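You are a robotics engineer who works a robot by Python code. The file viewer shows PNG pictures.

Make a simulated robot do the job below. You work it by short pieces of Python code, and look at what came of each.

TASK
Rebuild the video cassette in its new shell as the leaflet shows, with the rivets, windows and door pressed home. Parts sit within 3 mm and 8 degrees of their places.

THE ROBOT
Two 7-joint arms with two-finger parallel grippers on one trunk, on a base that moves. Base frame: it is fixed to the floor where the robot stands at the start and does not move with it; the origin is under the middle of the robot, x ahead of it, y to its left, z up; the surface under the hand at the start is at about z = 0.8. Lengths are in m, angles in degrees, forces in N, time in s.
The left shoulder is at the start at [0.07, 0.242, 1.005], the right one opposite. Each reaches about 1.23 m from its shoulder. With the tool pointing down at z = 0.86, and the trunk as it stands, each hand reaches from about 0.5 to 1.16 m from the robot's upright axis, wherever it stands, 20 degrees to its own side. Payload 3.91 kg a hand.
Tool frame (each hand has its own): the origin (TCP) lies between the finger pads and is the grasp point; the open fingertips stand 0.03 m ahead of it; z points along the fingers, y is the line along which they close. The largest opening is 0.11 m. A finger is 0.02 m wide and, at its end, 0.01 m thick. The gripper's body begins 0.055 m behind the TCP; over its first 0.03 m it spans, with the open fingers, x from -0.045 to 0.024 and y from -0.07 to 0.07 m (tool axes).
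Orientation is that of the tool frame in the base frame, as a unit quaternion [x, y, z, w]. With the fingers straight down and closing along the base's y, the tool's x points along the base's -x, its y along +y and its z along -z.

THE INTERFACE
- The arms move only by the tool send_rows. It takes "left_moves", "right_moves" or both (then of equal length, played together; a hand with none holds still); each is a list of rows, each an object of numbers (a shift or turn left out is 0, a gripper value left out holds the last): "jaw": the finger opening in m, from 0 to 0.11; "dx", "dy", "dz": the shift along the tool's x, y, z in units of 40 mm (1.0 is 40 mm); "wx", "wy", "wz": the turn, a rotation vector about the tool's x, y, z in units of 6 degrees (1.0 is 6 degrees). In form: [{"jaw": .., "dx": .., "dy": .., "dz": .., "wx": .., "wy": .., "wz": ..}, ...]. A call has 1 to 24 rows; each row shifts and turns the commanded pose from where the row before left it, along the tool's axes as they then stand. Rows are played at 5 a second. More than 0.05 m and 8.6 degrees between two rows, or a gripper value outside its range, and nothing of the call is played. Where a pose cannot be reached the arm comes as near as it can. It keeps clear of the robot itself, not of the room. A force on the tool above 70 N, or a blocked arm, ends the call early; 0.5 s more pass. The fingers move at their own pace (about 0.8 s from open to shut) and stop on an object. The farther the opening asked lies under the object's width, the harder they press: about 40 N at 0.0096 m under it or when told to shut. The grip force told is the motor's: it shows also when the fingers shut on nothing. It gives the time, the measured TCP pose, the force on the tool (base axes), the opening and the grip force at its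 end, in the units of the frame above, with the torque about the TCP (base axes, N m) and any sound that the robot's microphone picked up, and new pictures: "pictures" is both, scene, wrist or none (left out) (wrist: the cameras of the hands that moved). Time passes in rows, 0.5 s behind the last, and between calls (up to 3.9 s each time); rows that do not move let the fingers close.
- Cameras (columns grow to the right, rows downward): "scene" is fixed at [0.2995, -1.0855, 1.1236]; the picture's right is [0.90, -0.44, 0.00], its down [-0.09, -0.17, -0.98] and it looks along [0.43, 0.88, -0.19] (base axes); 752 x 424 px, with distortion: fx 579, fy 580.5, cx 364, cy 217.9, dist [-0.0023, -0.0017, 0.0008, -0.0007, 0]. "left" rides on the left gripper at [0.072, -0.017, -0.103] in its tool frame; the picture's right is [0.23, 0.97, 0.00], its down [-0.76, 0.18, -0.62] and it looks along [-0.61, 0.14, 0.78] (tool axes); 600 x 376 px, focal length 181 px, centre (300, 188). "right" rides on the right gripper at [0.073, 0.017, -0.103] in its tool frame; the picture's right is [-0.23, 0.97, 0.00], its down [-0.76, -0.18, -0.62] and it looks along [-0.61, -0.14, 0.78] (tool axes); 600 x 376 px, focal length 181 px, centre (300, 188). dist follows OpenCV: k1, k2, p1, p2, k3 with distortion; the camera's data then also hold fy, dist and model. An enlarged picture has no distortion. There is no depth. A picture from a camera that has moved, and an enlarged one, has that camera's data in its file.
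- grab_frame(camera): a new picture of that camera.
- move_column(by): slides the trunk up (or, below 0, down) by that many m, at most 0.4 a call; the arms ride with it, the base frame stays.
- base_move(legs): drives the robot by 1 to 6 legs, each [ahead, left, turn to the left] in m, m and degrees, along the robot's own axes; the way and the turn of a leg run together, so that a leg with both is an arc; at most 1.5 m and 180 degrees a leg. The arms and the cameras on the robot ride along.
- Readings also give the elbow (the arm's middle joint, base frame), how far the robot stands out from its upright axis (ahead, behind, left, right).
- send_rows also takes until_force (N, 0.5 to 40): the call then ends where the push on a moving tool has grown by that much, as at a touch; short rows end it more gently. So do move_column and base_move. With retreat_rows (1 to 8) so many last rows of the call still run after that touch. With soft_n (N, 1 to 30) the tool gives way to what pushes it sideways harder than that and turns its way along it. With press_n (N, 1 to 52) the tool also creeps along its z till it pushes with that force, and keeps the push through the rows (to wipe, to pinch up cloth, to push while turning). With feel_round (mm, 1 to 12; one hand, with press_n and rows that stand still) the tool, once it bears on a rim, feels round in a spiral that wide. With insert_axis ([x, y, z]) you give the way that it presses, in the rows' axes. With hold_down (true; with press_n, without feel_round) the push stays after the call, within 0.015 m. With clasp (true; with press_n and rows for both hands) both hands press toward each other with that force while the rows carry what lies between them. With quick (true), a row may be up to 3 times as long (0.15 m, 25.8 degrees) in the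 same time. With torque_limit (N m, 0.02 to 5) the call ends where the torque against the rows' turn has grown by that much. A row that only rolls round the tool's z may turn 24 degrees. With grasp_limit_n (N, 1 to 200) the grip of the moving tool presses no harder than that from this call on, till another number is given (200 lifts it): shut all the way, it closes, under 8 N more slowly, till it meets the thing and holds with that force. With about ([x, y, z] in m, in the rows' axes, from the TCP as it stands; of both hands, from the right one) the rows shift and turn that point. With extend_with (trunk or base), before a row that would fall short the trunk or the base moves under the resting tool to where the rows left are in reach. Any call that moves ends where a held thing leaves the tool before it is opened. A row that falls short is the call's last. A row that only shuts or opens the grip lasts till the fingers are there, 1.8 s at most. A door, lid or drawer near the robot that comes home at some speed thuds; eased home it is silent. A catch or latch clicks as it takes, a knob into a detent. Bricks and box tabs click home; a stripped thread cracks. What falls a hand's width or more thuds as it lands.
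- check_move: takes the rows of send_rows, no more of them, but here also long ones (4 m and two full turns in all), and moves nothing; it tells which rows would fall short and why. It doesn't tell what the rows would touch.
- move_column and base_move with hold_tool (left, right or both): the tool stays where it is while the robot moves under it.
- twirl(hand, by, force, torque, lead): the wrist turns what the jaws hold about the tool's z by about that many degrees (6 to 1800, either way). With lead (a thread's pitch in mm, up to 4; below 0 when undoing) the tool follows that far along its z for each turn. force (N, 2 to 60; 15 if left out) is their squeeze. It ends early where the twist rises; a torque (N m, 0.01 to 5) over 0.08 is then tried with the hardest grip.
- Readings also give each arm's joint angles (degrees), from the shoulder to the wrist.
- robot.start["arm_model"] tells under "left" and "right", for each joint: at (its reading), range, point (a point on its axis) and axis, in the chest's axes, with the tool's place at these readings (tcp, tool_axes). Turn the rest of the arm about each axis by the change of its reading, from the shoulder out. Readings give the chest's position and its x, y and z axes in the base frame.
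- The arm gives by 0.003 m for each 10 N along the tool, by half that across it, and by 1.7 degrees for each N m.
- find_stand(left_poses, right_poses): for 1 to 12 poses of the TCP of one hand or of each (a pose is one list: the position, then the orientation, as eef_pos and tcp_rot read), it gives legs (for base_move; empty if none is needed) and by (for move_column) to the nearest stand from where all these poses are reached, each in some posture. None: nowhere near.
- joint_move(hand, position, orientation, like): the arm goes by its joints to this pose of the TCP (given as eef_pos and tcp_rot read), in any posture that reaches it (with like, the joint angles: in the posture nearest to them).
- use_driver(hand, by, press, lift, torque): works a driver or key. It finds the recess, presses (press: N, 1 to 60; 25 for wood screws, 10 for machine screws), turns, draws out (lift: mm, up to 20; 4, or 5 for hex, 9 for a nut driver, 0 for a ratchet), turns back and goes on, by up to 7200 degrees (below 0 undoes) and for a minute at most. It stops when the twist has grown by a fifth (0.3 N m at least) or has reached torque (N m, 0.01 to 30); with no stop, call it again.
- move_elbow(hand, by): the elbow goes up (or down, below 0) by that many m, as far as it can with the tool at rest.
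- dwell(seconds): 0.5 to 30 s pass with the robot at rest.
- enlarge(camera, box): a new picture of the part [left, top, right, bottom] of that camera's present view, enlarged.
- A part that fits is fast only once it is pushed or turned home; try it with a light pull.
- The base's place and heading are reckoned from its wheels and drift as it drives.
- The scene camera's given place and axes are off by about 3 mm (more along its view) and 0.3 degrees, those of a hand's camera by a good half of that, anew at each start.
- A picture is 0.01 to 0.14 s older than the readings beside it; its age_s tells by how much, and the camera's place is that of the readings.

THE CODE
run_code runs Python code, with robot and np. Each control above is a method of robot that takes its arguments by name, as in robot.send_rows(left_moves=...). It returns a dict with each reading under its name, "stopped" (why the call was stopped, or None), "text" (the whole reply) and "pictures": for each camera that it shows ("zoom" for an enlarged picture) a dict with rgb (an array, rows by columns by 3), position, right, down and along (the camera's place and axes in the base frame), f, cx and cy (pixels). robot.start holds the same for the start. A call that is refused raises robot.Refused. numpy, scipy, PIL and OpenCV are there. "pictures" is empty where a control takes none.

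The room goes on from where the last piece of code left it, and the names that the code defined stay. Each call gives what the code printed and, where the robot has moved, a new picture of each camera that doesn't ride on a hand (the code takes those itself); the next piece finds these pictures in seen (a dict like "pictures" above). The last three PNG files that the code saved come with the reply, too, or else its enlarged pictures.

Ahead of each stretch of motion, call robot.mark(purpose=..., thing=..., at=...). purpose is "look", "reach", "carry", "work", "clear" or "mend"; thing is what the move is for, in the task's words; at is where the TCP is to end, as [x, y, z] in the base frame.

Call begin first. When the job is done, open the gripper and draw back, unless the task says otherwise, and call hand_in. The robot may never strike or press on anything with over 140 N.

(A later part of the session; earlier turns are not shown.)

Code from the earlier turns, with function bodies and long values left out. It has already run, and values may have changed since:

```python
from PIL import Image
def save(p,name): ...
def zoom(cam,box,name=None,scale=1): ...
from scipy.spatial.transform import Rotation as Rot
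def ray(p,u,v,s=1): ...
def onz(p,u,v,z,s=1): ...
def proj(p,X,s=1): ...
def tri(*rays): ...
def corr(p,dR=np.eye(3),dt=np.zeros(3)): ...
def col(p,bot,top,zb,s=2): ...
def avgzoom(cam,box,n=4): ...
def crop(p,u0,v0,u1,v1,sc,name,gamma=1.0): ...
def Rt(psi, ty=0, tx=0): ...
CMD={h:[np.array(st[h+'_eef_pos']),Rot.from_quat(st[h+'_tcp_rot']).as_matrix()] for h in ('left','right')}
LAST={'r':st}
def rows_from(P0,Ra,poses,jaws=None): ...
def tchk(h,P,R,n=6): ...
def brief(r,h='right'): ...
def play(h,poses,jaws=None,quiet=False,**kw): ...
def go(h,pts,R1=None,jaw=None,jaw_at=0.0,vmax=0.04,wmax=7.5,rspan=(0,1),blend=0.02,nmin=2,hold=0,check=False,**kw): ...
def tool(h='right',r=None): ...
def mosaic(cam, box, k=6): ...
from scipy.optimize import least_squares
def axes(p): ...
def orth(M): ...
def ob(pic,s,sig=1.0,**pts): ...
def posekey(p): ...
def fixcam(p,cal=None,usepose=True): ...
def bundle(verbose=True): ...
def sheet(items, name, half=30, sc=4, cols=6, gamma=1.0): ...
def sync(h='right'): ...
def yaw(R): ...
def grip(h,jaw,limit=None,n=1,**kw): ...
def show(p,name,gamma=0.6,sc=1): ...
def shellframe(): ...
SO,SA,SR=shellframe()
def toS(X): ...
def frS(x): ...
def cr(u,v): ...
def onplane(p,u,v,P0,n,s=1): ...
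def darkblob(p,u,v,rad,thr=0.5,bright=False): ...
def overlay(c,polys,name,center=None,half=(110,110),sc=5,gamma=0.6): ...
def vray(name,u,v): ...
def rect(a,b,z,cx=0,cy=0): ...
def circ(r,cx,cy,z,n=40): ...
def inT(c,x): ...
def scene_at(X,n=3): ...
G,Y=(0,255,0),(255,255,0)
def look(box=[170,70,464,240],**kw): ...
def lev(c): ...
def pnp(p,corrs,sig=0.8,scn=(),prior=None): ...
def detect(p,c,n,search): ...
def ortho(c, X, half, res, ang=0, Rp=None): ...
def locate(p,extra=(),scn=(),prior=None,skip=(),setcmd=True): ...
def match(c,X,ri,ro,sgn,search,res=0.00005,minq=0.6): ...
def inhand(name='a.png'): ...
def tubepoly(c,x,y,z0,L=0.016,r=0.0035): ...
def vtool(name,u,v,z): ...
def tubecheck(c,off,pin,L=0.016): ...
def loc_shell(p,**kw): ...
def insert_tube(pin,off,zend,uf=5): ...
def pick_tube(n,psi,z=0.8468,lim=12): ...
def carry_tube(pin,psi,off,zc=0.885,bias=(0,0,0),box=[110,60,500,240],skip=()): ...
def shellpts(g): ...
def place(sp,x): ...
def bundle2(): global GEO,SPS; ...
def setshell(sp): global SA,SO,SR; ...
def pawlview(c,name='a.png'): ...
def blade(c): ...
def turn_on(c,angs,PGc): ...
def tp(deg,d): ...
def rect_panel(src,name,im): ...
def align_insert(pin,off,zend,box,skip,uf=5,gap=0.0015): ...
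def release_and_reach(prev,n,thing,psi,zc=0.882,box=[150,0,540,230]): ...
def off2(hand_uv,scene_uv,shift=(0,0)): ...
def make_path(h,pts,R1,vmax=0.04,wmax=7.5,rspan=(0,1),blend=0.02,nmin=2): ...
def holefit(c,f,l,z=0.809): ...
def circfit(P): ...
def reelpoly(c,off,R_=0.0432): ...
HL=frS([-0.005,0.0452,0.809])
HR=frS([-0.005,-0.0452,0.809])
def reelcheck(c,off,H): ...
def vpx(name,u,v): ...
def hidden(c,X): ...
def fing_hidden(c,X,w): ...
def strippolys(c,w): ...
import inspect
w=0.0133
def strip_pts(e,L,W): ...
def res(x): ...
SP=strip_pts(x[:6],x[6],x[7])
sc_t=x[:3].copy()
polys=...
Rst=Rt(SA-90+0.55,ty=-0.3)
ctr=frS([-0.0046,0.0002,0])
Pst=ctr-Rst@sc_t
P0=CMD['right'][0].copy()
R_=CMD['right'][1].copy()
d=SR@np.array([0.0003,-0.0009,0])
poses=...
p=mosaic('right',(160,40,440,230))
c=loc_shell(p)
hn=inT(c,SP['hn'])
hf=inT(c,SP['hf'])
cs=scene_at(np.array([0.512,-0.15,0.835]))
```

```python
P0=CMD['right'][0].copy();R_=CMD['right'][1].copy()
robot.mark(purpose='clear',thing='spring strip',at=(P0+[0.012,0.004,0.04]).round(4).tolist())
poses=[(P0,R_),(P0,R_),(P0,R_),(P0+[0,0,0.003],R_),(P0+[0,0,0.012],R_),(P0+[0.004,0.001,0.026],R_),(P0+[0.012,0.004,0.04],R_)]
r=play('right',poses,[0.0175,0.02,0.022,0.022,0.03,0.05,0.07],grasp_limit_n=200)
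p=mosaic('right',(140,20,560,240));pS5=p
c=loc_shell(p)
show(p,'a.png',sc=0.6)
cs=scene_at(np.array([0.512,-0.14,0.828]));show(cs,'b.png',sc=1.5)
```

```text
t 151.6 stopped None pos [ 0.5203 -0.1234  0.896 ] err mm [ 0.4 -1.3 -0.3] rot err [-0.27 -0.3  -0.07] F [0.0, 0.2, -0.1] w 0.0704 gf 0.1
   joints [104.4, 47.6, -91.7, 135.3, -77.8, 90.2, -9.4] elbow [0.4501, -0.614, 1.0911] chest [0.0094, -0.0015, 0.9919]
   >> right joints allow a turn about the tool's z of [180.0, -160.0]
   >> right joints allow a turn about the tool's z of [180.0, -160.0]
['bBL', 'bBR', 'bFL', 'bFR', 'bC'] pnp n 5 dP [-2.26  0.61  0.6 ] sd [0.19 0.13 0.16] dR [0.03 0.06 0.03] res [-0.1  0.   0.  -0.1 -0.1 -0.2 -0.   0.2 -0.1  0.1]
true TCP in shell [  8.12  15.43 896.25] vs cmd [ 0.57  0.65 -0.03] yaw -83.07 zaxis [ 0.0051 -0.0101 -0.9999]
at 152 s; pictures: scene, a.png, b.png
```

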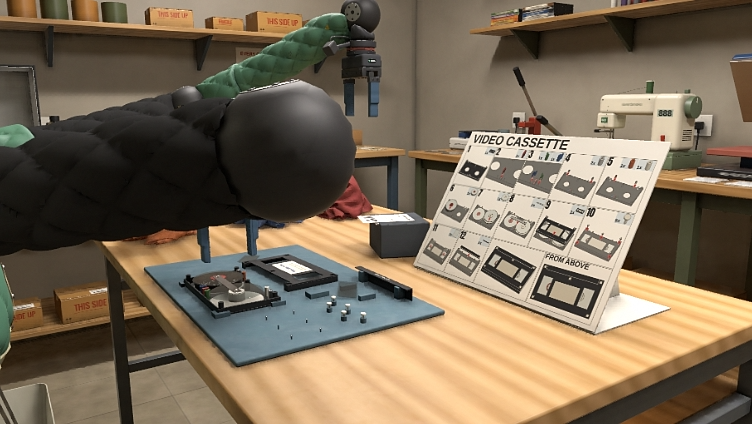

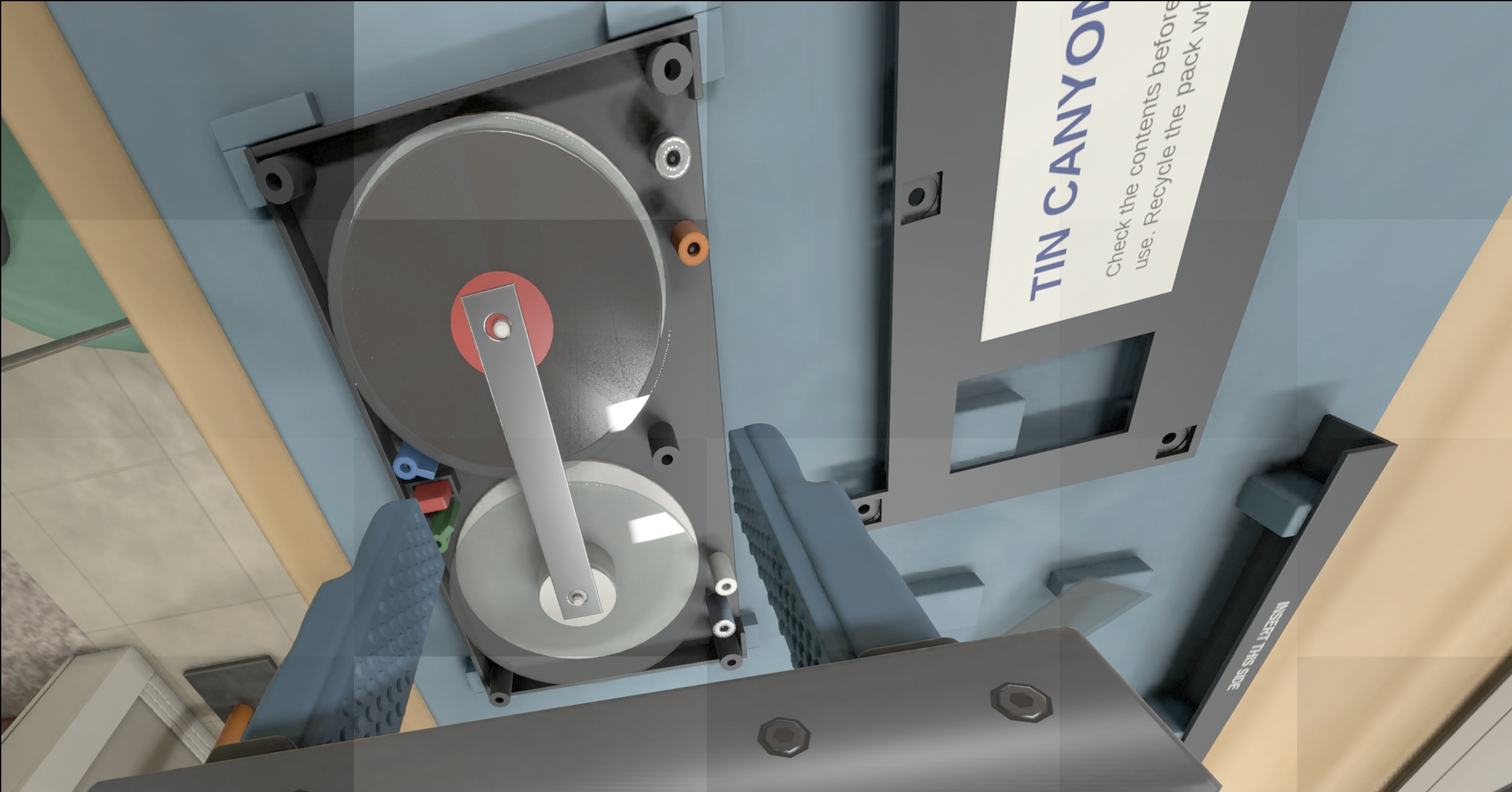

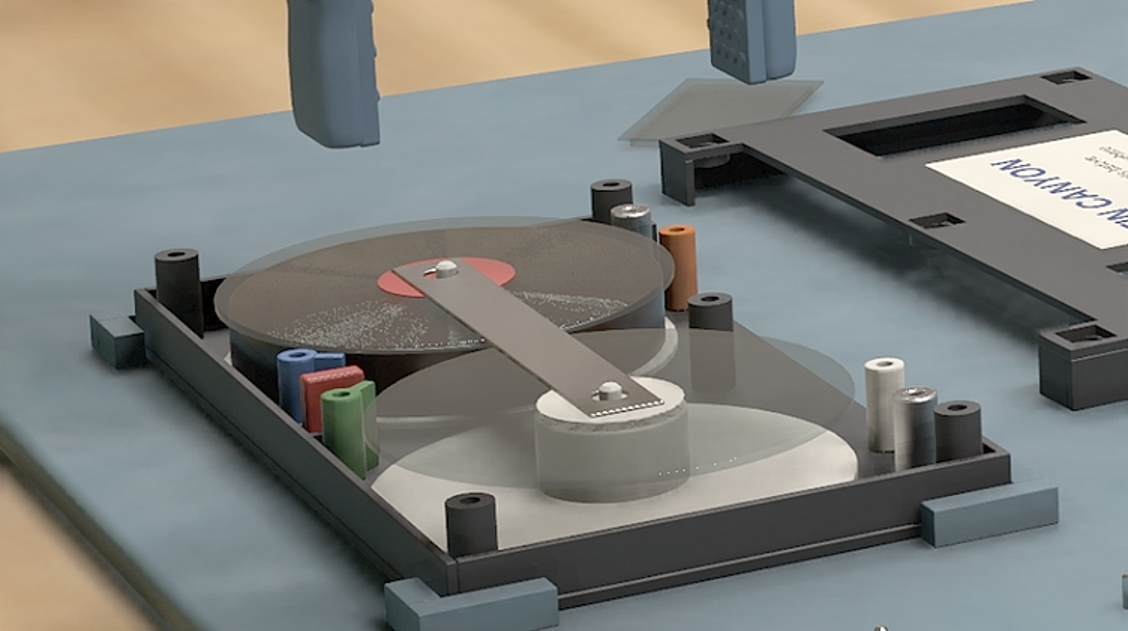

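```python
c5=c
p=mosaic('right',(350,0,560,200));cT=fixcam(p);show(p,'a.png',sc=0.9)
csT=scene_at(np.array([0.64,-0.075,0.815]));show(csT,'b.png',sc=2)
import io
p0=robot.grab_frame(camera='scene')['pictures']['scene']
z=zoom('scene',[500,195,625,265]);show(z,'c.png',gamma=0.9,sc=2)
```

```text
at 152 s; pictures: a.png, b.png, c.png
```

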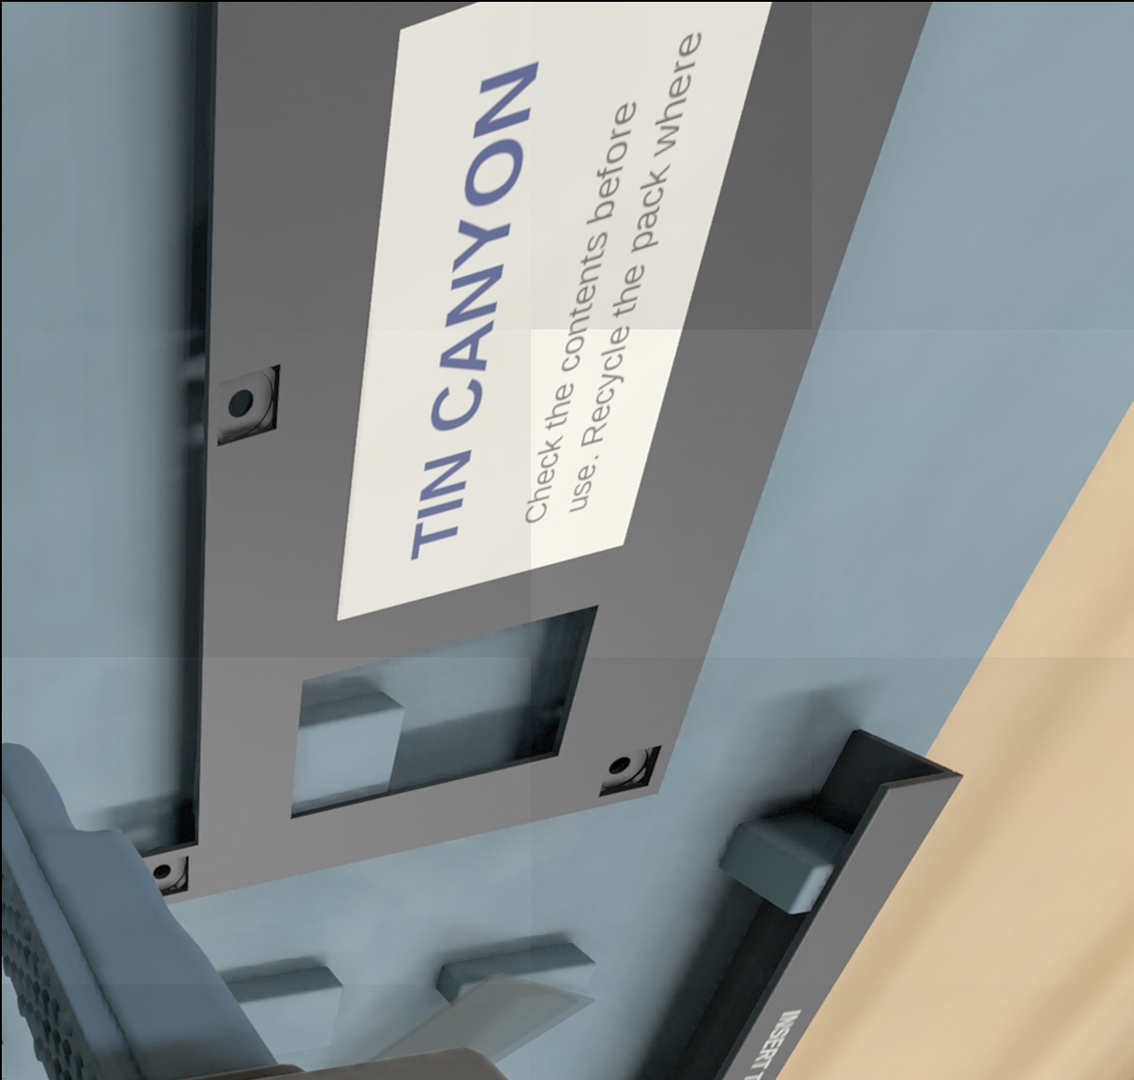

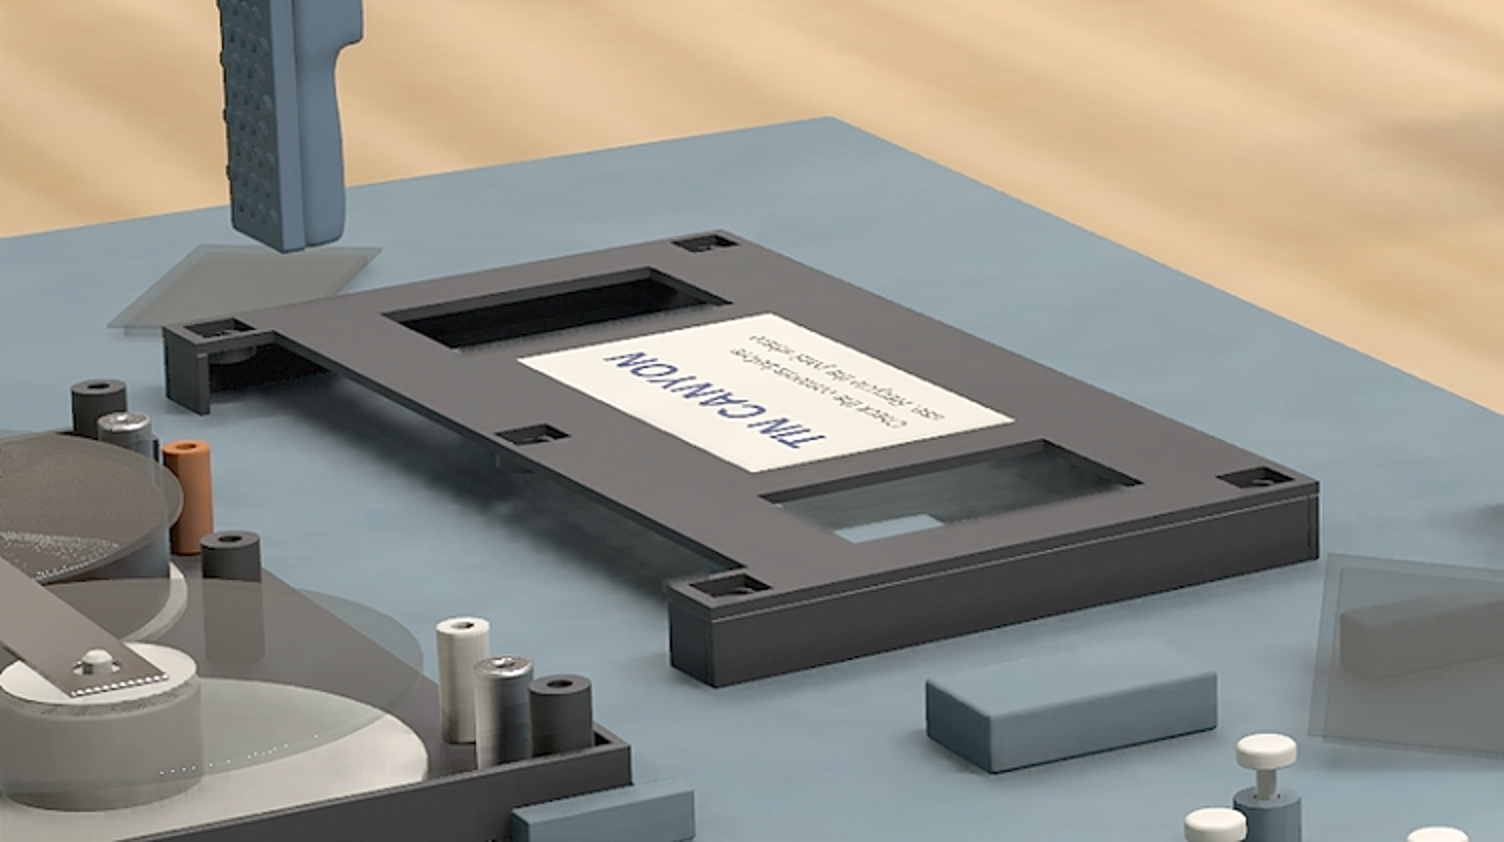

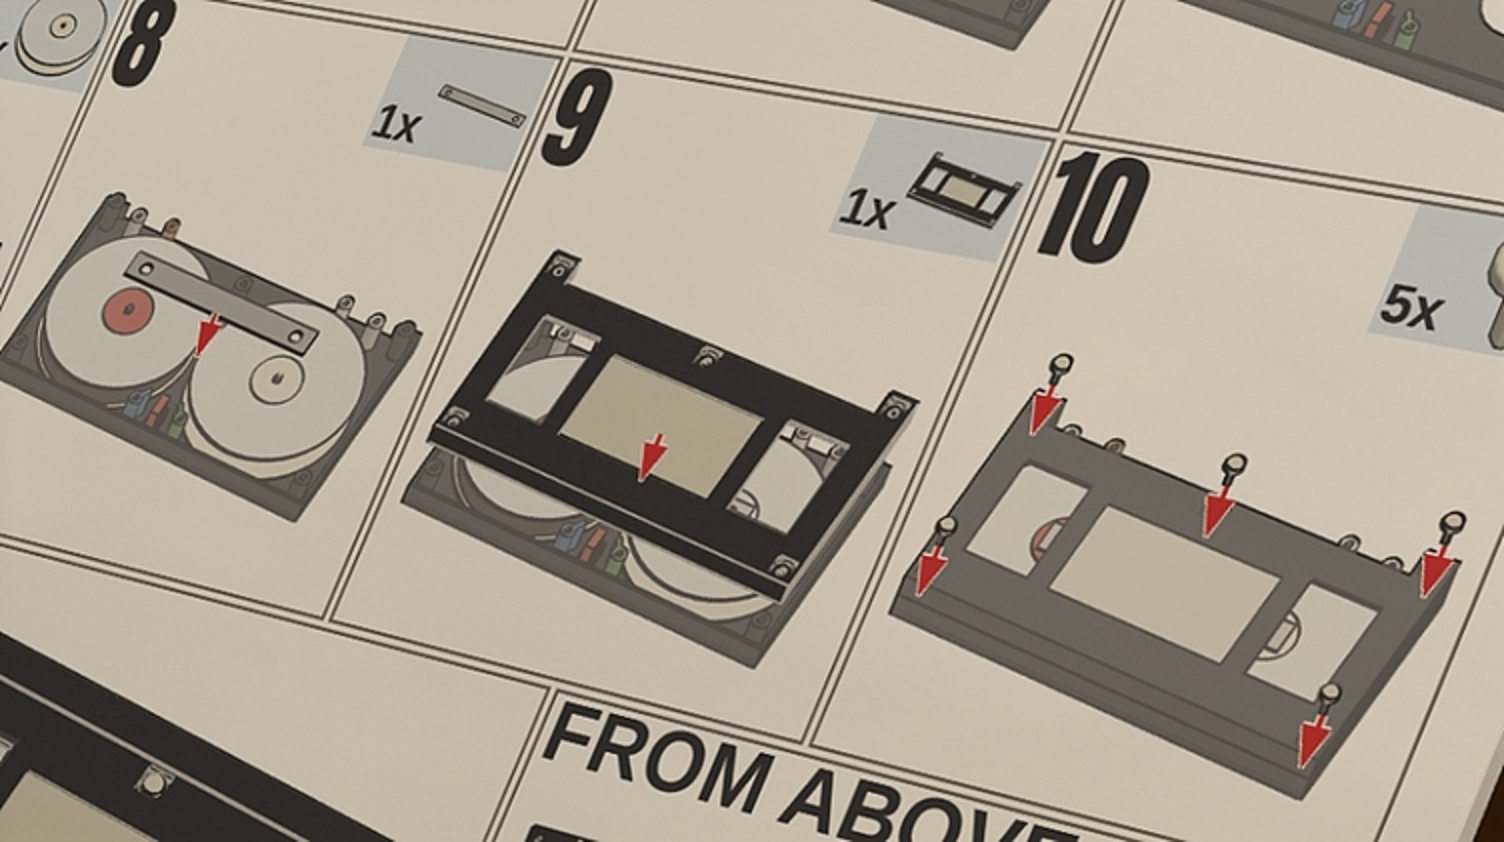

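```python
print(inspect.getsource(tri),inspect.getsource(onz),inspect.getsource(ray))
S_={'A':(163,326),'B':(722,229),'C':(1320,481),'D':(712,606),'nIp':(275,332),'nOp':(205,343),'nIm':(741,567),'nOm':(668,585),'l1':(516,358),'l2':(773,313),'l3':(1016,421),'l4':(755,472),'wp1':(381,314),'wp2':(651,267),'wp3':(733,302),'wm1':(761,496),'wm2':(1045,438),'wm3':(1144,483),'wm4':(851,543)}
H_={'l4':(337,620),'l3':(624,545),'l1':(400,30),'C':(659,793),'wm1':(303,680),'wm2':(598,604),'wm3':(559,755),'wm4':(291,818),'nIm':(197,843)}
TS={}
for k in H_:
    r1=ray(csT,S_[k][0]/2,S_[k][1]/2);r2=ray(cT,H_[k][0]/0.9,H_[k][1]/0.9)
    print(k,tri([r1,r2]))
```

```text
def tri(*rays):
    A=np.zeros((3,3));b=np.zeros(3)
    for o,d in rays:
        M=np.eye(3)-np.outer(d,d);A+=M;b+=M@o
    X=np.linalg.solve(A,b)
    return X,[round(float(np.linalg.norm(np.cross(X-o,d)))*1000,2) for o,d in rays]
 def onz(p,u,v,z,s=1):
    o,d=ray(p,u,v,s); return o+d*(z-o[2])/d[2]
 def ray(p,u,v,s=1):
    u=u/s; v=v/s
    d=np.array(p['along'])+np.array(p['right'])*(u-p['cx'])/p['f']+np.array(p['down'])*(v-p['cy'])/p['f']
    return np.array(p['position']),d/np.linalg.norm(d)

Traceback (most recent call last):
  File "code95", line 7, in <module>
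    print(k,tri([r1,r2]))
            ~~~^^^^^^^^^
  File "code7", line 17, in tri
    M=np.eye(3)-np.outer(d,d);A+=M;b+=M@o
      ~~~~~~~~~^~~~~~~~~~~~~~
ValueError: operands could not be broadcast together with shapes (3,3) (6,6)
at 152 s; pictures: none, as the robot has not moved
```

```python
for k in H_:
    r1=ray(csT,S_[k][0]/2,S_[k][1]/2);r2=ray(cT,H_[k][0]/0.9,H_[k][1]/0.9)
    X,e=tri(r1,r2);print(k,X.round(4),e)
print('bottom D, C', onz(csT,716,687,0.8064,2).round(4),onz(csT,1320,557,0.8064,2).round(4),onz(csT,165,398,0.8064,2).round(4))
for z in (0.8180,0.8185):
  print(z,{k:onz(csT,*v,z,2)[:2].round(4) for k,v in S_.items()})
  print(z,{k:onz(cT,*v,z,0.9)[:2].round(4) for k,v in H_.items()})
im,back=ortho(cT,[0.64,-0.11,0.8185],(0.075,0.09),0.00015);Image.fromarray(im).save('a.png')
```

```text
l4 [ 0.6321 -0.1127  0.8183] [0.23, 0.23]
l3 [ 0.6775 -0.1051  0.8184] [0.06, 0.06]
l1 [ 0.6188 -0.0355  0.8187] [0.14, 0.14]
C [ 0.7068 -0.1554  0.818 ] [0.02, 0.02]
wm1 [ 0.6292 -0.1236  0.8178] [0.31, 0.31]
wm2 [ 0.6781 -0.1151  0.818 ] [0.22, 0.22]
wm3 [ 0.6828 -0.1444  0.8182] [0.09, 0.09]
wm4 [ 0.6333 -0.1526  0.8182] [0.21, 0.21]
nIm [ 0.6151 -0.1564  0.8182] [0.22, 0.22]
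bottom D, C [ 0.6051 -0.1729  0.8064] [ 0.7063 -0.1561  0.8064] [0.5734 0.0106 0.8064]
0.818 {'A': array([0.5741, 0.0126]), 'B': array([0.6758, 0.0296]), 'C': array([ 0.7068, -0.1553]), 'D': array([ 0.6054, -0.1716]), 'nIp': array([0.5894, 0.0004]), 'nOp': array([ 0.5775, -0.0008]), 'nIm': array([ 0.6151, -0.1559]), 'nOm': array([ 0.6029, -0.1593]), 'l1': array([ 0.6197, -0.0329]), 'l2': array([ 0.6654, -0.0263]), 'l3': array([ 0.6779, -0.1039]), 'l4': array([ 0.6327, -0.1113]), 'wp1': array([0.6079, 0.0032]), 'wp2': array([0.6569, 0.0111]), 'wp3': array([ 0.6619, -0.0167]), 'wm1': array([ 0.6294, -0.1236]), 'wm2': array([ 0.6785, -0.1147]), 'wm3': array([ 0.6829, -0.144 ]), 'wm4': array([ 0.6333, -0.1523])}
0.818 {'l4': array([ 0.632 , -0.1128]), 'l3': array([ 0.6779, -0.1052]), 'l1': array([ 0.619 , -0.0354]), 'C': array([ 0.7069, -0.1554]), 'wm1': array([ 0.6287, -0.1234]), 'wm2': array([ 0.6778, -0.1151]), 'wm3': array([ 0.6831, -0.1445]), 'wm4': array([ 0.6337, -0.1528]), 'nIm': array([ 0.6155, -0.1566])}
0.8185 {'A': array([0.5737, 0.0108]), 'B': array([0.6752, 0.0278]), 'C': array([ 0.7062, -0.1568]), 'D': array([ 0.6049, -0.1731]), 'nIp': array([ 0.589 , -0.0013]), 'nOp': array([ 0.5771, -0.0026]), 'nIm': array([ 0.6146, -0.1574]), 'nOm': array([ 0.6024, -0.1608]), 'l1': array([ 0.6191, -0.0347]), 'l2': array([ 0.6648, -0.028 ]), 'l3': array([ 0.6773, -0.1055]), 'l4': array([ 0.6322, -0.1129]), 'wp1': array([0.6074, 0.0014]), 'wp2': array([0.6563, 0.0093]), 'wp3': array([ 0.6613, -0.0184]), 'wm1': array([ 0.6289, -0.1252]), 'wm2': array([ 0.6779, -0.1163]), 'wm3': array([ 0.6823, -0.1455]), 'wm4': array([ 0.6327, -0.1538])}
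0.8185 {'l4': array([ 0.6317, -0.1126]), 'l3': array([ 0.6775, -0.1051]), 'l1': array([ 0.6187, -0.0354]), 'C': array([ 0.7064, -0.1551]), 'wm1': array([ 0.6284, -0.1232]), 'wm2': array([ 0.6774, -0.1149]), 'wm3': array([ 0.6827, -0.1442]), 'wm4': array([ 0.6334, -0.1525]), 'nIm': array([ 0.6153, -0.1563])}
at 152 s; pictures: a.png
```

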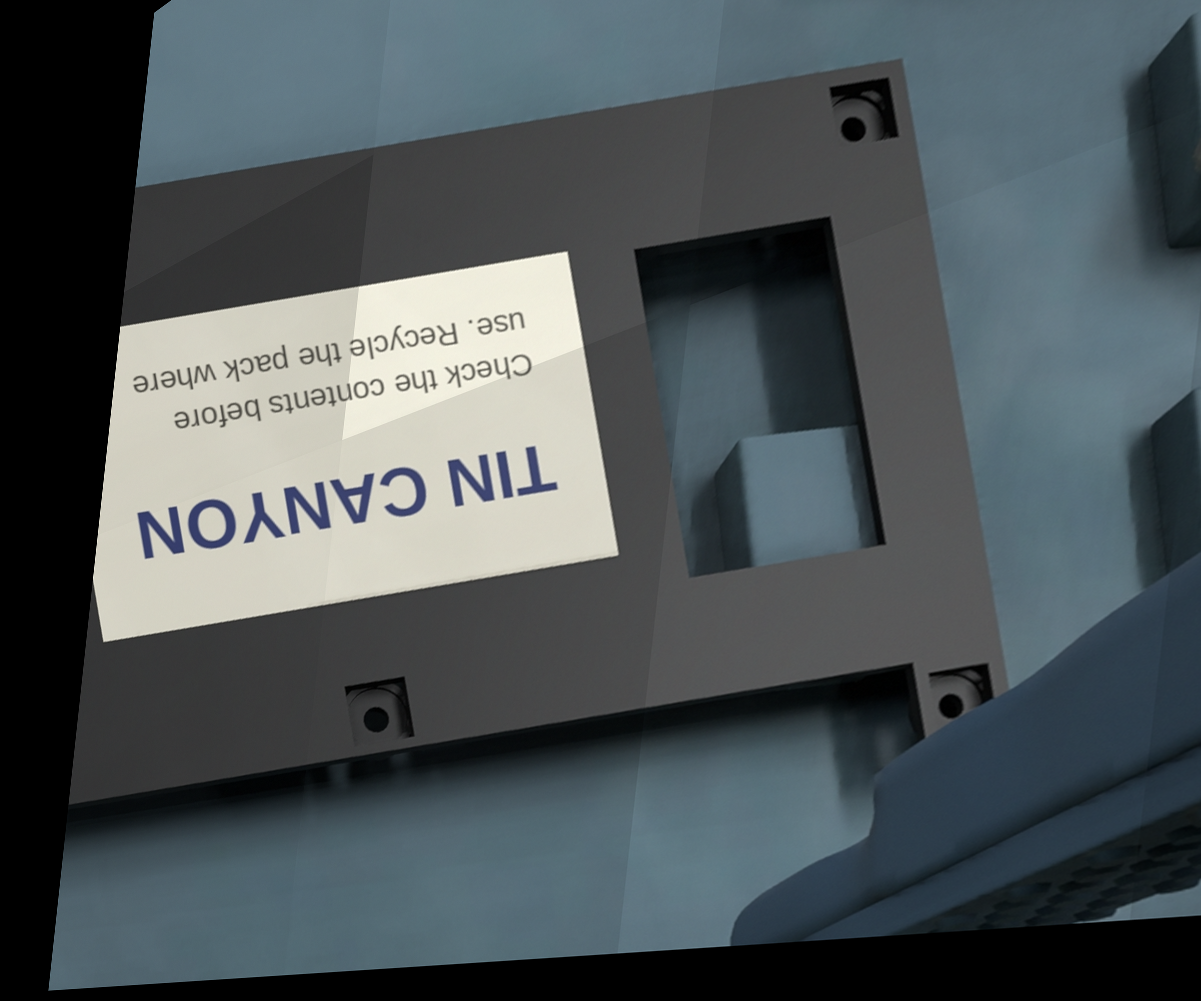

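```python
print([ (j['at'],j['range']) for j in robot.start['arm_model']['right']['joints']] if 'joints' in robot.start['arm_model']['right'] else robot.start['arm_model']['right'])
TO=np.array([0.6404,-0.0718,0.8182]);TA=189.5
TR=Rot.from_euler('z',TA,degrees=True).as_matrix()
for k,v in S_.items(): print(k,((onz(csT,*v,0.8182,2)-TO)@TR*1000)[:2].round(1),end='; ')
print()
for k,v in H_.items(): print(k,((onz(cT,*v,0.8182,0.9)-TO)@TR*1000)[:2].round(1),end='; ')
print()
def chk(h,poses):
    return robot.check_move(**{h+'_moves':rows_from(*CMD[h],poses)})['text']
Ppick=TO+TR@np.array([-0.00625,0,0]);Ppick[2]=0.841
Ppl=frS([-0.00625,0,0.854])
poses=[(Ppick+[0,0,0.04],Rt(-80.5)),(Ppick,Rt(-80.5)),(Ppick+[0,0,0.04],Rt(-80.5))]
for t in np.linspace(0,1,7)[1:]:
    poses.append(((Ppick+[0,0,0.04])*(1-t)+(Ppl+[0,0,0.03])*t,Rt(-80.5-183.2*t)))
poses.append((Ppl,Rt(-263.7)))
print(chk('right',poses))
show(cT,'a.png',sc=0.3)
```

```text
{'at': [120.23, 74.57, -91.03, 100.35, -76.48, 115.63, -151.24], 'range': [[-66.0, 170.0], [-23.0, 147.0], [-147.0, 147.0], [2.0, 144.0], [-164.0, 164.0], [-115.0, 115.0], [-172.0, 172.0]], 'point': [[0.0606, -0.1528, 0.0018], [0.0606, -0.2394, 0.002], [0.0977, -0.3958, 0.0246], [0.2153, -0.7506, 0.0949], [0.3542, -0.7143, 0.1741], [0.6199, -0.5662, 0.3248], [0.6209, -0.5665, 0.2698]], 'axis': [[0.0, -1.0, 0.003], [0.5115, -0.0026, -0.8593], [0.2286, -0.9635, 0.139], [-0.4966, 0.0074, 0.868], [0.7826, 0.4363, 0.444], [-0.481, 0.8766, -0.0134], [0.0177, -0.0056, -0.9998]], 'slides': [False, False, False, False, False, False, False], 'tcp': [0.6233, -0.5673, 0.1349], 'tool_axes': [[-0.9998, 0.0, -0.0177], [0.0001, 1.0, -0.0056], [0.0177, -0.0056, -0.9998]]}
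A [ 51.8 -93.5]; B [-51.3 -93.5]; C [-51.4  93.9]; D [51.3 93.2]; nIp [ 38.7 -79. ]; nOp [ 50.6 -79.7]; nIm [39.1 79.4]; nOm [51.7 80.6]; l1 [ 14.4 -41.1]; l2 [-31.9 -40.1]; l3 [-31.3  38.5]; l4 [14.4 38.3]; wp1 [ 20.  -78.6]; wp2 [-29.6 -78.4]; wp3 [-29.9 -50.2]; wm1 [19.7 49.9]; wm2 [-30.1  49.2]; wm3 [-29.7  78.8]; wm4 [20.6 78.7]; 
l4 [15.2 38.9]; l3 [-31.3  39.1]; l1 [ 15.2 -39.4]; C [-51.6  93.3]; wm1 [20.1 48.8]; wm2 [-29.6  48.8]; wm3 [-30.   78.6]; wm4 [20.1 78.7]; nIm [38.6 79.4]; 
every row is in reach
at 152 s; pictures: scene, a.png
```

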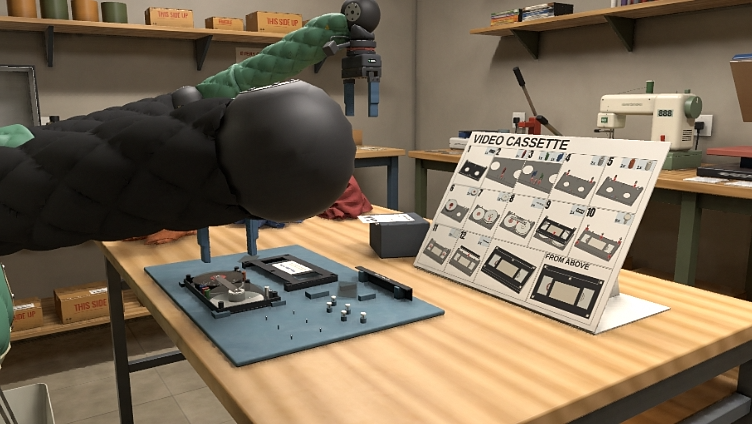

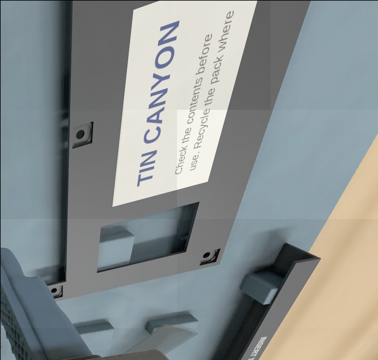

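```python
for ex in (-266,-270,-275,-285):
    print(ex,chk('right',poses+[(Ppl,Rt(ex))]))
show(cT,'a.png',sc=0.2)
```

```text
-266 every row is in reach
-270 every row is in reach
-275 every row is in reach
-285 right hand would fall short: row 11 (row 11: joint 3, 7 at its end (1 is at the shoulder); short by 0.002 m and 3.0 degrees; another posture of the arm reaches the last pose; with extend_with the robot looks for a place from which the rows are in reach)
at 152 s; pictures: scene, a.png
```

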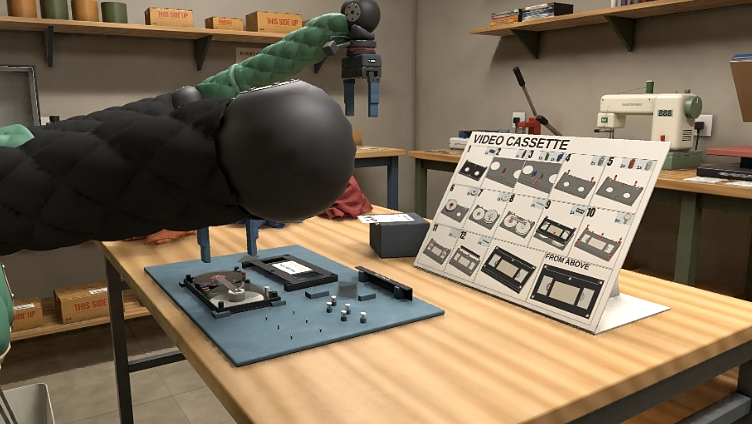

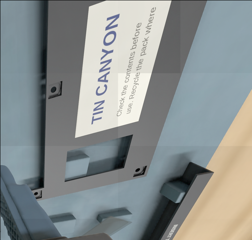

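```python
AM=robot.start['arm_model']['right']
r=LAST['r']
print([k for k in r.keys()])
Cp=np.array(r['chest position']) if 'chest position' in r else None
print(r['text'][-900:])
```

```text
['stopped', 'text', 'time', 'left_eef_pos', 'left_tcp_rot', 'left_ft_force', 'left_wrist_torque', 'left_grip_width', 'left_gripper_force', 'left_joint angles', 'left_elbow', 'right_eef_pos', 'right_tcp_rot', 'right_ft_force', 'right_wrist_torque', 'right_grip_width', 'right_gripper_force', 'right_joint angles', 'right_elbow', "right joints allow a turn about the tool's z of", 'trunk travel left (down, up)', 'robot x, y, heading', 'stands out', 'chest position', 'chest axes', 'pictures']
eft_tcp_rot: [0.0, 1.0, 0.001, 0.0]
left_ft_force: [-0.4, -0.7, 0.8]
left_wrist_torque: [0.01, -0.01, 0.01]
left_grip_width: 0.11
left_gripper_force: 0.1
left_joint angles: [102.9, 25.7, -73.6, 73.3, -85.0, 114.0, -129.8]
left_elbow: [0.5588, 0.4436, 1.1175]
right_eef_pos: [0.5203, -0.1234, 0.896]
right_tcp_rot: [0.663, 0.748, -0.004, 0.008]
right_ft_force: [0.0, 0.2, -0.1]
right_wrist_torque: [0.02, -0.02, -0.01]
right_grip_width: 0.0704
right_gripper_force: 0.1
right_joint angles: [104.4, 47.6, -91.7, 135.3, -77.8, 90.2, -9.4]
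right_elbow: [0.4501, -0.614, 1.0911]
right joints allow a turn about the tool's z of: [180.0, -160.0]
trunk travel left (down, up): [-0.438, 0.502]
robot x, y, heading: [0.0011, -0.0006, -0.2]
stands out: [0.955, 0.27, 0.54, 0.697]
chest position: [0.0094, -0.0015, 0.9919]
chest axes: [[0.9999, -0.0001, -0.0102], [0.0001, 1.0, 0.0006], [0.0102, -0.0006, 0.9999]]
at 152 s; pictures: none, as the robot has not moved
```

```python
Cp=np.array(r['chest position']);Ca=orth(np.array(r['chest axes']).T)
def fk(q):
    Rr=np.eye(3);t=np.zeros(3);pts_=[]
    for i in range(7):
        a=np.array(AM['axis'][i]);a/=np.linalg.norm(a);p_=np.array(AM['point'][i])
        pts_.append(Cp+Ca@(Rr@p_+t))
        Ri=Rot.from_rotvec(a*np.radians(q[i]-AM['at'][i])).as_matrix()
        t=Rr@(p_-Ri@p_)+t;Rr=Rr@Ri
    return Cp+Ca@(Rr@np.array(AM['tcp'])+t),Ca@Rr@np.array(AM['tool_axes']).T,pts_
q0=np.array(r['right_joint angles']);P_,R_,pp=fk(q0);print(P_,yaw(R_),pp[3])
def ik(P,R,q3,qi):
    def f(q):
        a,b,_=fk(q);return np.r_[(a-P)*100,Rot.from_matrix(b@R.T).as_rotvec()*30,(q[2]-q3)*0.1]
    return least_squares(f,qi).x
qi=q0.copy();qi[6]=170
for q3 in(-70,-80,-94,-105,-115,-130,-147):
    q=ik(Ppl,Rt(-263.7),q3,qi);print(q3,q.round(1),fk(q)[2][3].round(3))
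show(cT,'a.png',sc=0.2)
```

```text
[ 0.511  -0.1211  0.9024] -83.11948271318306 [ 0.4501 -0.6151  1.0902]
-70 [ 78.4  48.3 -70.  136.9 -87.1 103.2 171.3] [ 0.45  -0.622  0.928]
-80 [ 87.5  49.9 -80.  136.9 -85.2  96.6 170.8] [ 0.446 -0.631  0.984]
-94 [100.4  50.4 -94.  136.9 -82.6  87.8 169.9] [ 0.438 -0.634  1.058]
-105 [ 110.5   49.3 -105.   136.9  -80.4   80.8  168.8] [ 0.429 -0.627  1.118]
-115 [ 119.6   47.1 -115.   136.9  -78.    74.   167.5] [ 0.42  -0.614  1.174]
-130 [ 132.9   40.9 -130.   136.9  -73.2   62.2  164.2] [ 0.399 -0.573  1.267]
-147 [ 147.1   27.5 -147.   136.9  -62.    44.6  155.2] [ 0.362 -0.472  1.387]
at 152 s; pictures: a.png
```

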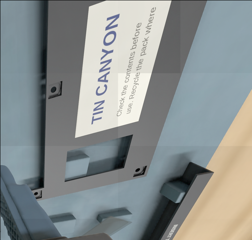

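```python
Ppick=TO+TR@np.array([-0.00635,0,0]);Ppick[2]=0.8405
Rp_=Rt(TA-270)
robot.mark(purpose='reach',thing='top shell',at=Ppick.round(4).tolist())
r=go('right',[Ppick+[-0.02,-0.008,0.05],Ppick+[0,0,0.035],Ppick+[0,0,0.003]],Rp_,jaw=0.108,vmax=0.03,blend=0.02,hold=1,rspan=(0,0.6))
p=mosaic('right',(130,20,480,260));pT1=p
c=fixcam(p);print(c['P'],yaw(c['R']))
show(p,'a.png',sc=0.65)
cs=scene_at(np.array([0.64,-0.075,0.82]));show(cs,'b.png',sc=2)
```

```text
t 154.1 stopped None pos [ 0.6455 -0.0731  0.8438] err mm [-1.2 -2.3  0.3] rot err [-0.45  0.53 -0.01] F [0.3, 0.1, -0.2] w 0.1083 gf 0.1
   joints [99.2, 39.0, -95.4, 119.0, -83.9, 87.4, -20.0] elbow [0.5077, -0.555, 1.0646] chest [0.0107, -0.0011, 0.9949]
   >> right joints allow a turn about the tool's z of [190.0, -150.0]
   >> right joints allow a turn about the tool's z of [190.0, -150.0]
[ 0.6474 -0.0728  0.8422] -80.47679103681172
at 154 s; pictures: scene, a.png, b.png
```

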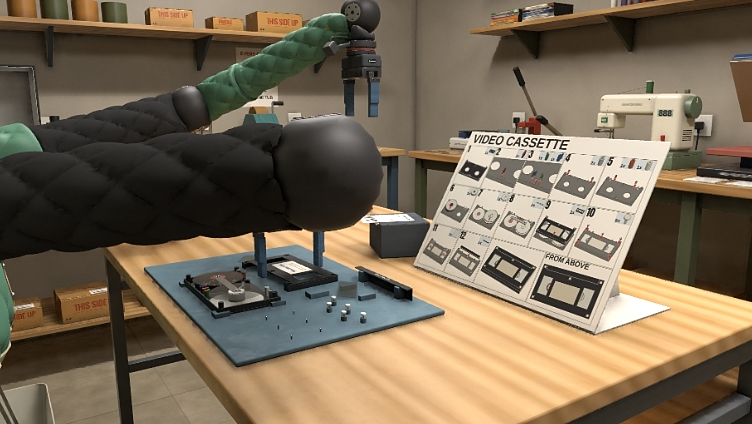

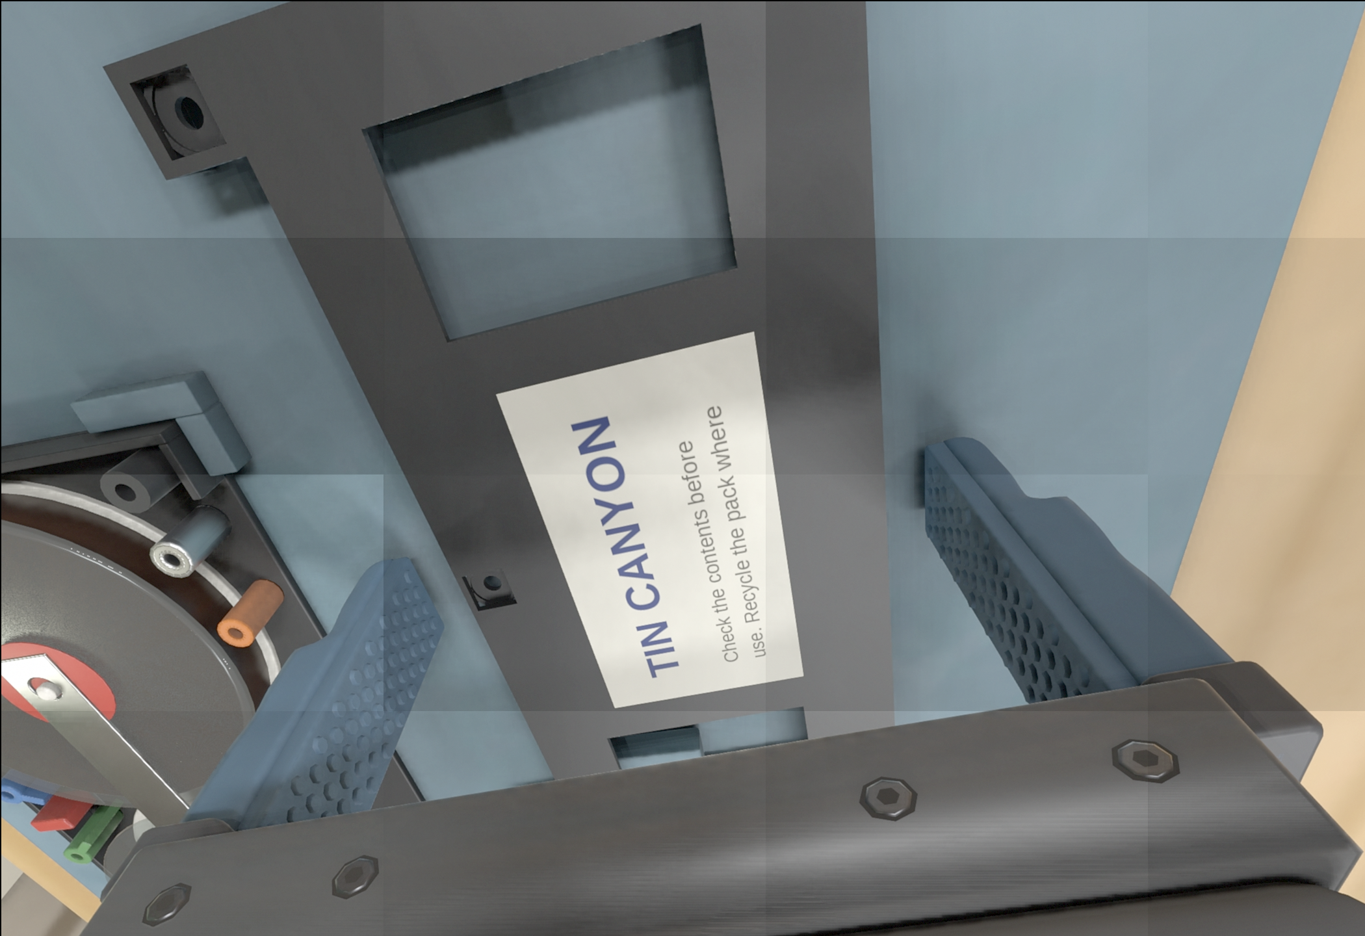

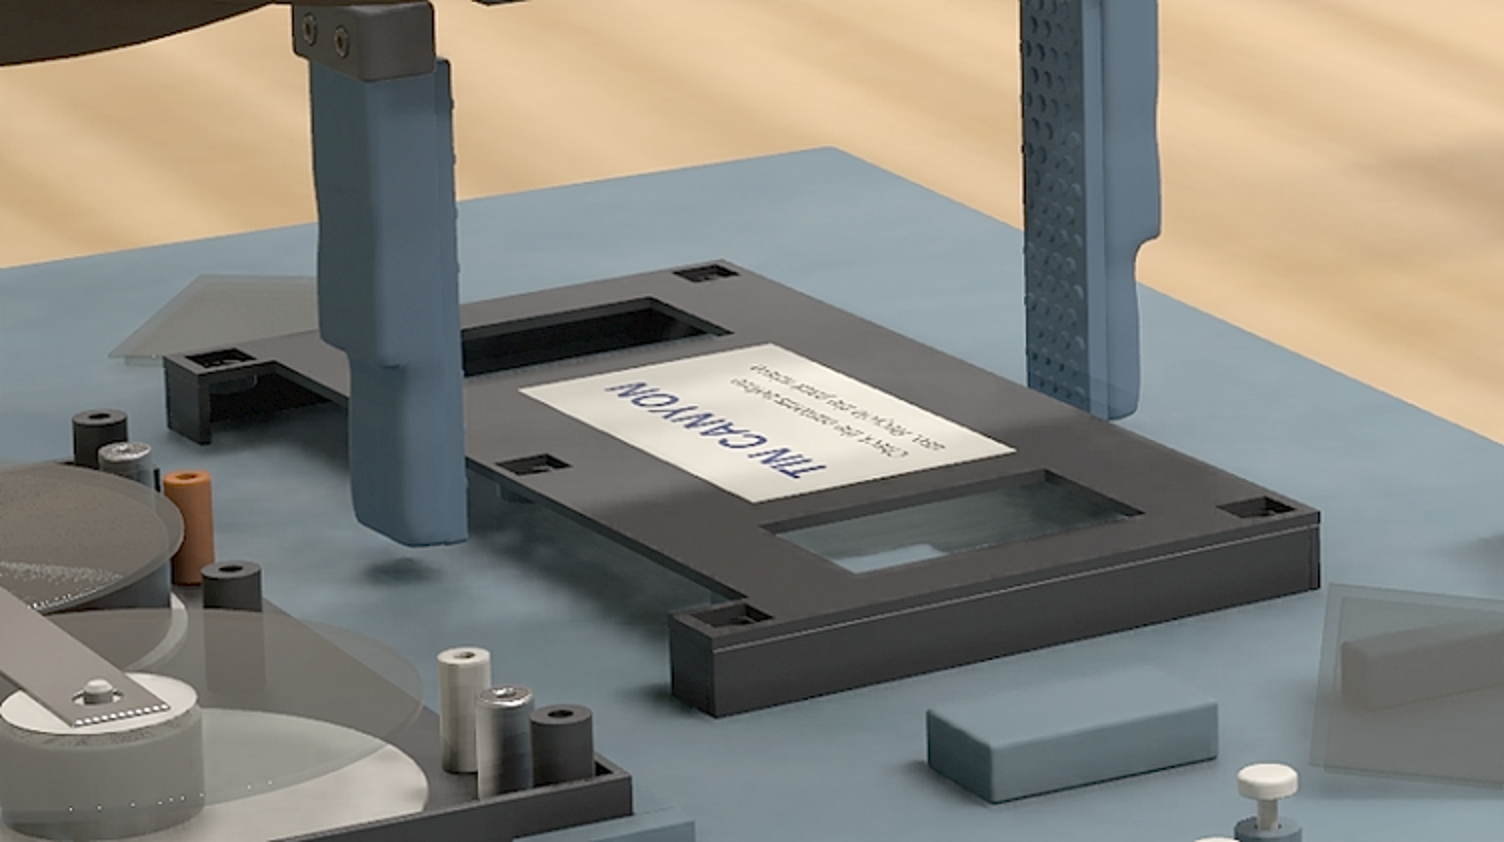

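```python
from scipy.ndimage import map_coordinates,gaussian_filter
def edge_pts(c,A,B,n=14,search=6,trim=0.12,sgn=0,g=None,minstr=2.0):
    if g is None:
        if 'g' not in c: c['g']=gaussian_filter((255*(c['rgb']/255.)**0.6).mean(2),0.8)
        g=c['g']
    out=[]
    for t in np.linspace(trim,1-trim,n):
        X=A+(B-A)*t;u=proj(c,X);d=proj(c,X+(B-A)*0.01)-u;d/=np.linalg.norm(d);nn=np.array([-d[1],d[0]])
        s=np.arange(-search,search+0.01,0.25)
        prof=0
        for o in(-2,-1,0,1,2):
            q=u+o*d+s[:,None]*nn-0.5
            if q.min()<3 or q[:,0].max()>g.shape[1]-4 or q[:,1].max()>g.shape[0]-4: prof=None;break
            prof=prof+map_coordinates(g,[q[:,1],q[:,0]],order=1)/5
        if prof is None: continue
        gr=np.gradient(prof,0.25);gr=np.abs(gr) if sgn==0 else gr*sgn
        i=np.argmax(gr)
        if i<2 or i>len(s)-3 or gr[i]<minstr: continue
        w_=np.clip(gr-0.6*gr[i],0,None)*(np.abs(s-s[i])<2.5)
        out.append((t,u+nn*(w_*s).sum()/w_.sum(),nn))
    return out
def mk_top(m=None):
    m=m or dict(F=51.5,B=-51.5,L=93.5,nf=38.8,nl=79.6,lf=15.0,lb=-31.3,ll=39.0,wf=20.0,wb=-29.8,wi=48.9,wo=78.7,lz=0.3)
    d={}
    for s,k in((-1,'p'),(1,'m')):
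        d.update({'F'+k:(m['F'],s*m['L'],0),'B'+k:(m['B'],s*m['L'],0),'nI'+k:(m['nf'],s*m['nl'],0),'nO'+k:(m['F'],s*m['nl'],0),'lf'+k:(m['lf'],s*m['ll'],m['lz']),'lb'+k:(m['lb'],s*m['ll'],m['lz']),
          'w1'+k:(m['wf'],s*m['wo'],0),'w2'+k:(m['wb'],s*m['wo'],0),'w3'+k:(m['wb'],s*m['wi'],0),'w4'+k:(m['wf'],s*m['wi'],0)})
    return {k:np.array(v)/1000 for k,v in d.items()},m
TM,TMm=mk_top()
def fit_pts(c,M,obs,O,Rm,sig=1.0,prior=None):
    def res(e):
        R2=Rot.from_rotvec(e[3:]).as_matrix()@Rm
        r=[(proj(c,O+e[:3]+R2@M[k])-np.array(uv))/sig for k,uv in obs.items()]
        if prior: r+=[e[:3]/prior[0],e[3:]/np.radians(prior[1])]
        return np.concatenate(r)
    s=least_squares(res,np.zeros(6),x_scale=0.001,loss='soft_l1',f_scale=2)
    print('res',(res(s.x)[:2*len(obs)]*sig).round(1))
    return O+s.x[:3],Rot.from_rotvec(s.x[3:]).as_matrix()@Rm
ob={'Fp':(103,67),'nOp':(167,180),'nIp':(246,156),'w1p':(362,129),'w2p':(702,23),'w3p':(737,266),'w4p':(447,342),'lfp':(496,394),'lbp':(754,331),'lbm':(803,676),'lfm':(615,708),'w4m':(608,738),'w3m':(804,706)}
ob={k:np.array(v)/0.65 for k,v in ob.items()}
O1,R1=fit_pts(c,TM,ob,TO,TR)
print('shell origin in tool',(c['R'].T@(O1-c['P'])*1000).round(2));print((c['R'].T@R1).round(4))
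print('TCP in top frame',(R1.T@(c['P']-O1)*1000).round(2))
for k,uv in ob.items():
    o,d=ray(c,*uv);n=R1[:,2];X=o+d*((O1+n*TM[k][2]-o)@n)/(d@n);print(k,(R1.T@(X-O1)*1000)[:2].round(2),end='; ')
overlay(c,[(O1+np.array([TM[k] for k in ks])@R1.T,G) for ks in(('Fp','Bp','Bm','Fm','nOm','nIm','nIp','nOp','Fp'),('w1p','w2p','w3p','w4p','w1p'),('lfp','lbp','lbm','lfm','lfp'))],'a.png',center=(750,600),half=(700,600),sc=0.9)
```

```text
res [-0.3 -4.9  2.2  1.8 -4.3  2.6  0.2 -0.  -2.1  0.6  0.3  1.5  0.7 -0.7  0.5 -1.7  2.9 -1.8  3.4 -0.1 -0.1 -0.3 -2.2  0.1 -1.3  0.5]
shell origin in tool [ 1.   -6.08 23.28]
[[-0.0003 -1.      0.0003]
 [-1.      0.0003 -0.01  ]
 [ 0.01   -0.0003 -1.    ]]
TCP in top frame [-6.32  1.01 23.22]
Fp [ 51.71 -93.2 ]; nOp [ 51.61 -79.78]; nIp [ 38.28 -79.69]; w1p [ 20.02 -78.7 ]; w2p [-29.99 -78.7 ]; w3p [-29.79 -49.05]; w4p [ 20.1  -48.85]; lfp [ 15.13 -38.83]; lbp [-30.96 -38.89]; lbm [-30.79  38.91]; lfm [15.   39.06]; w4m [19.63 48.96]; w3m [-30.01  48.83];
at 154 s; pictures: a.png
```

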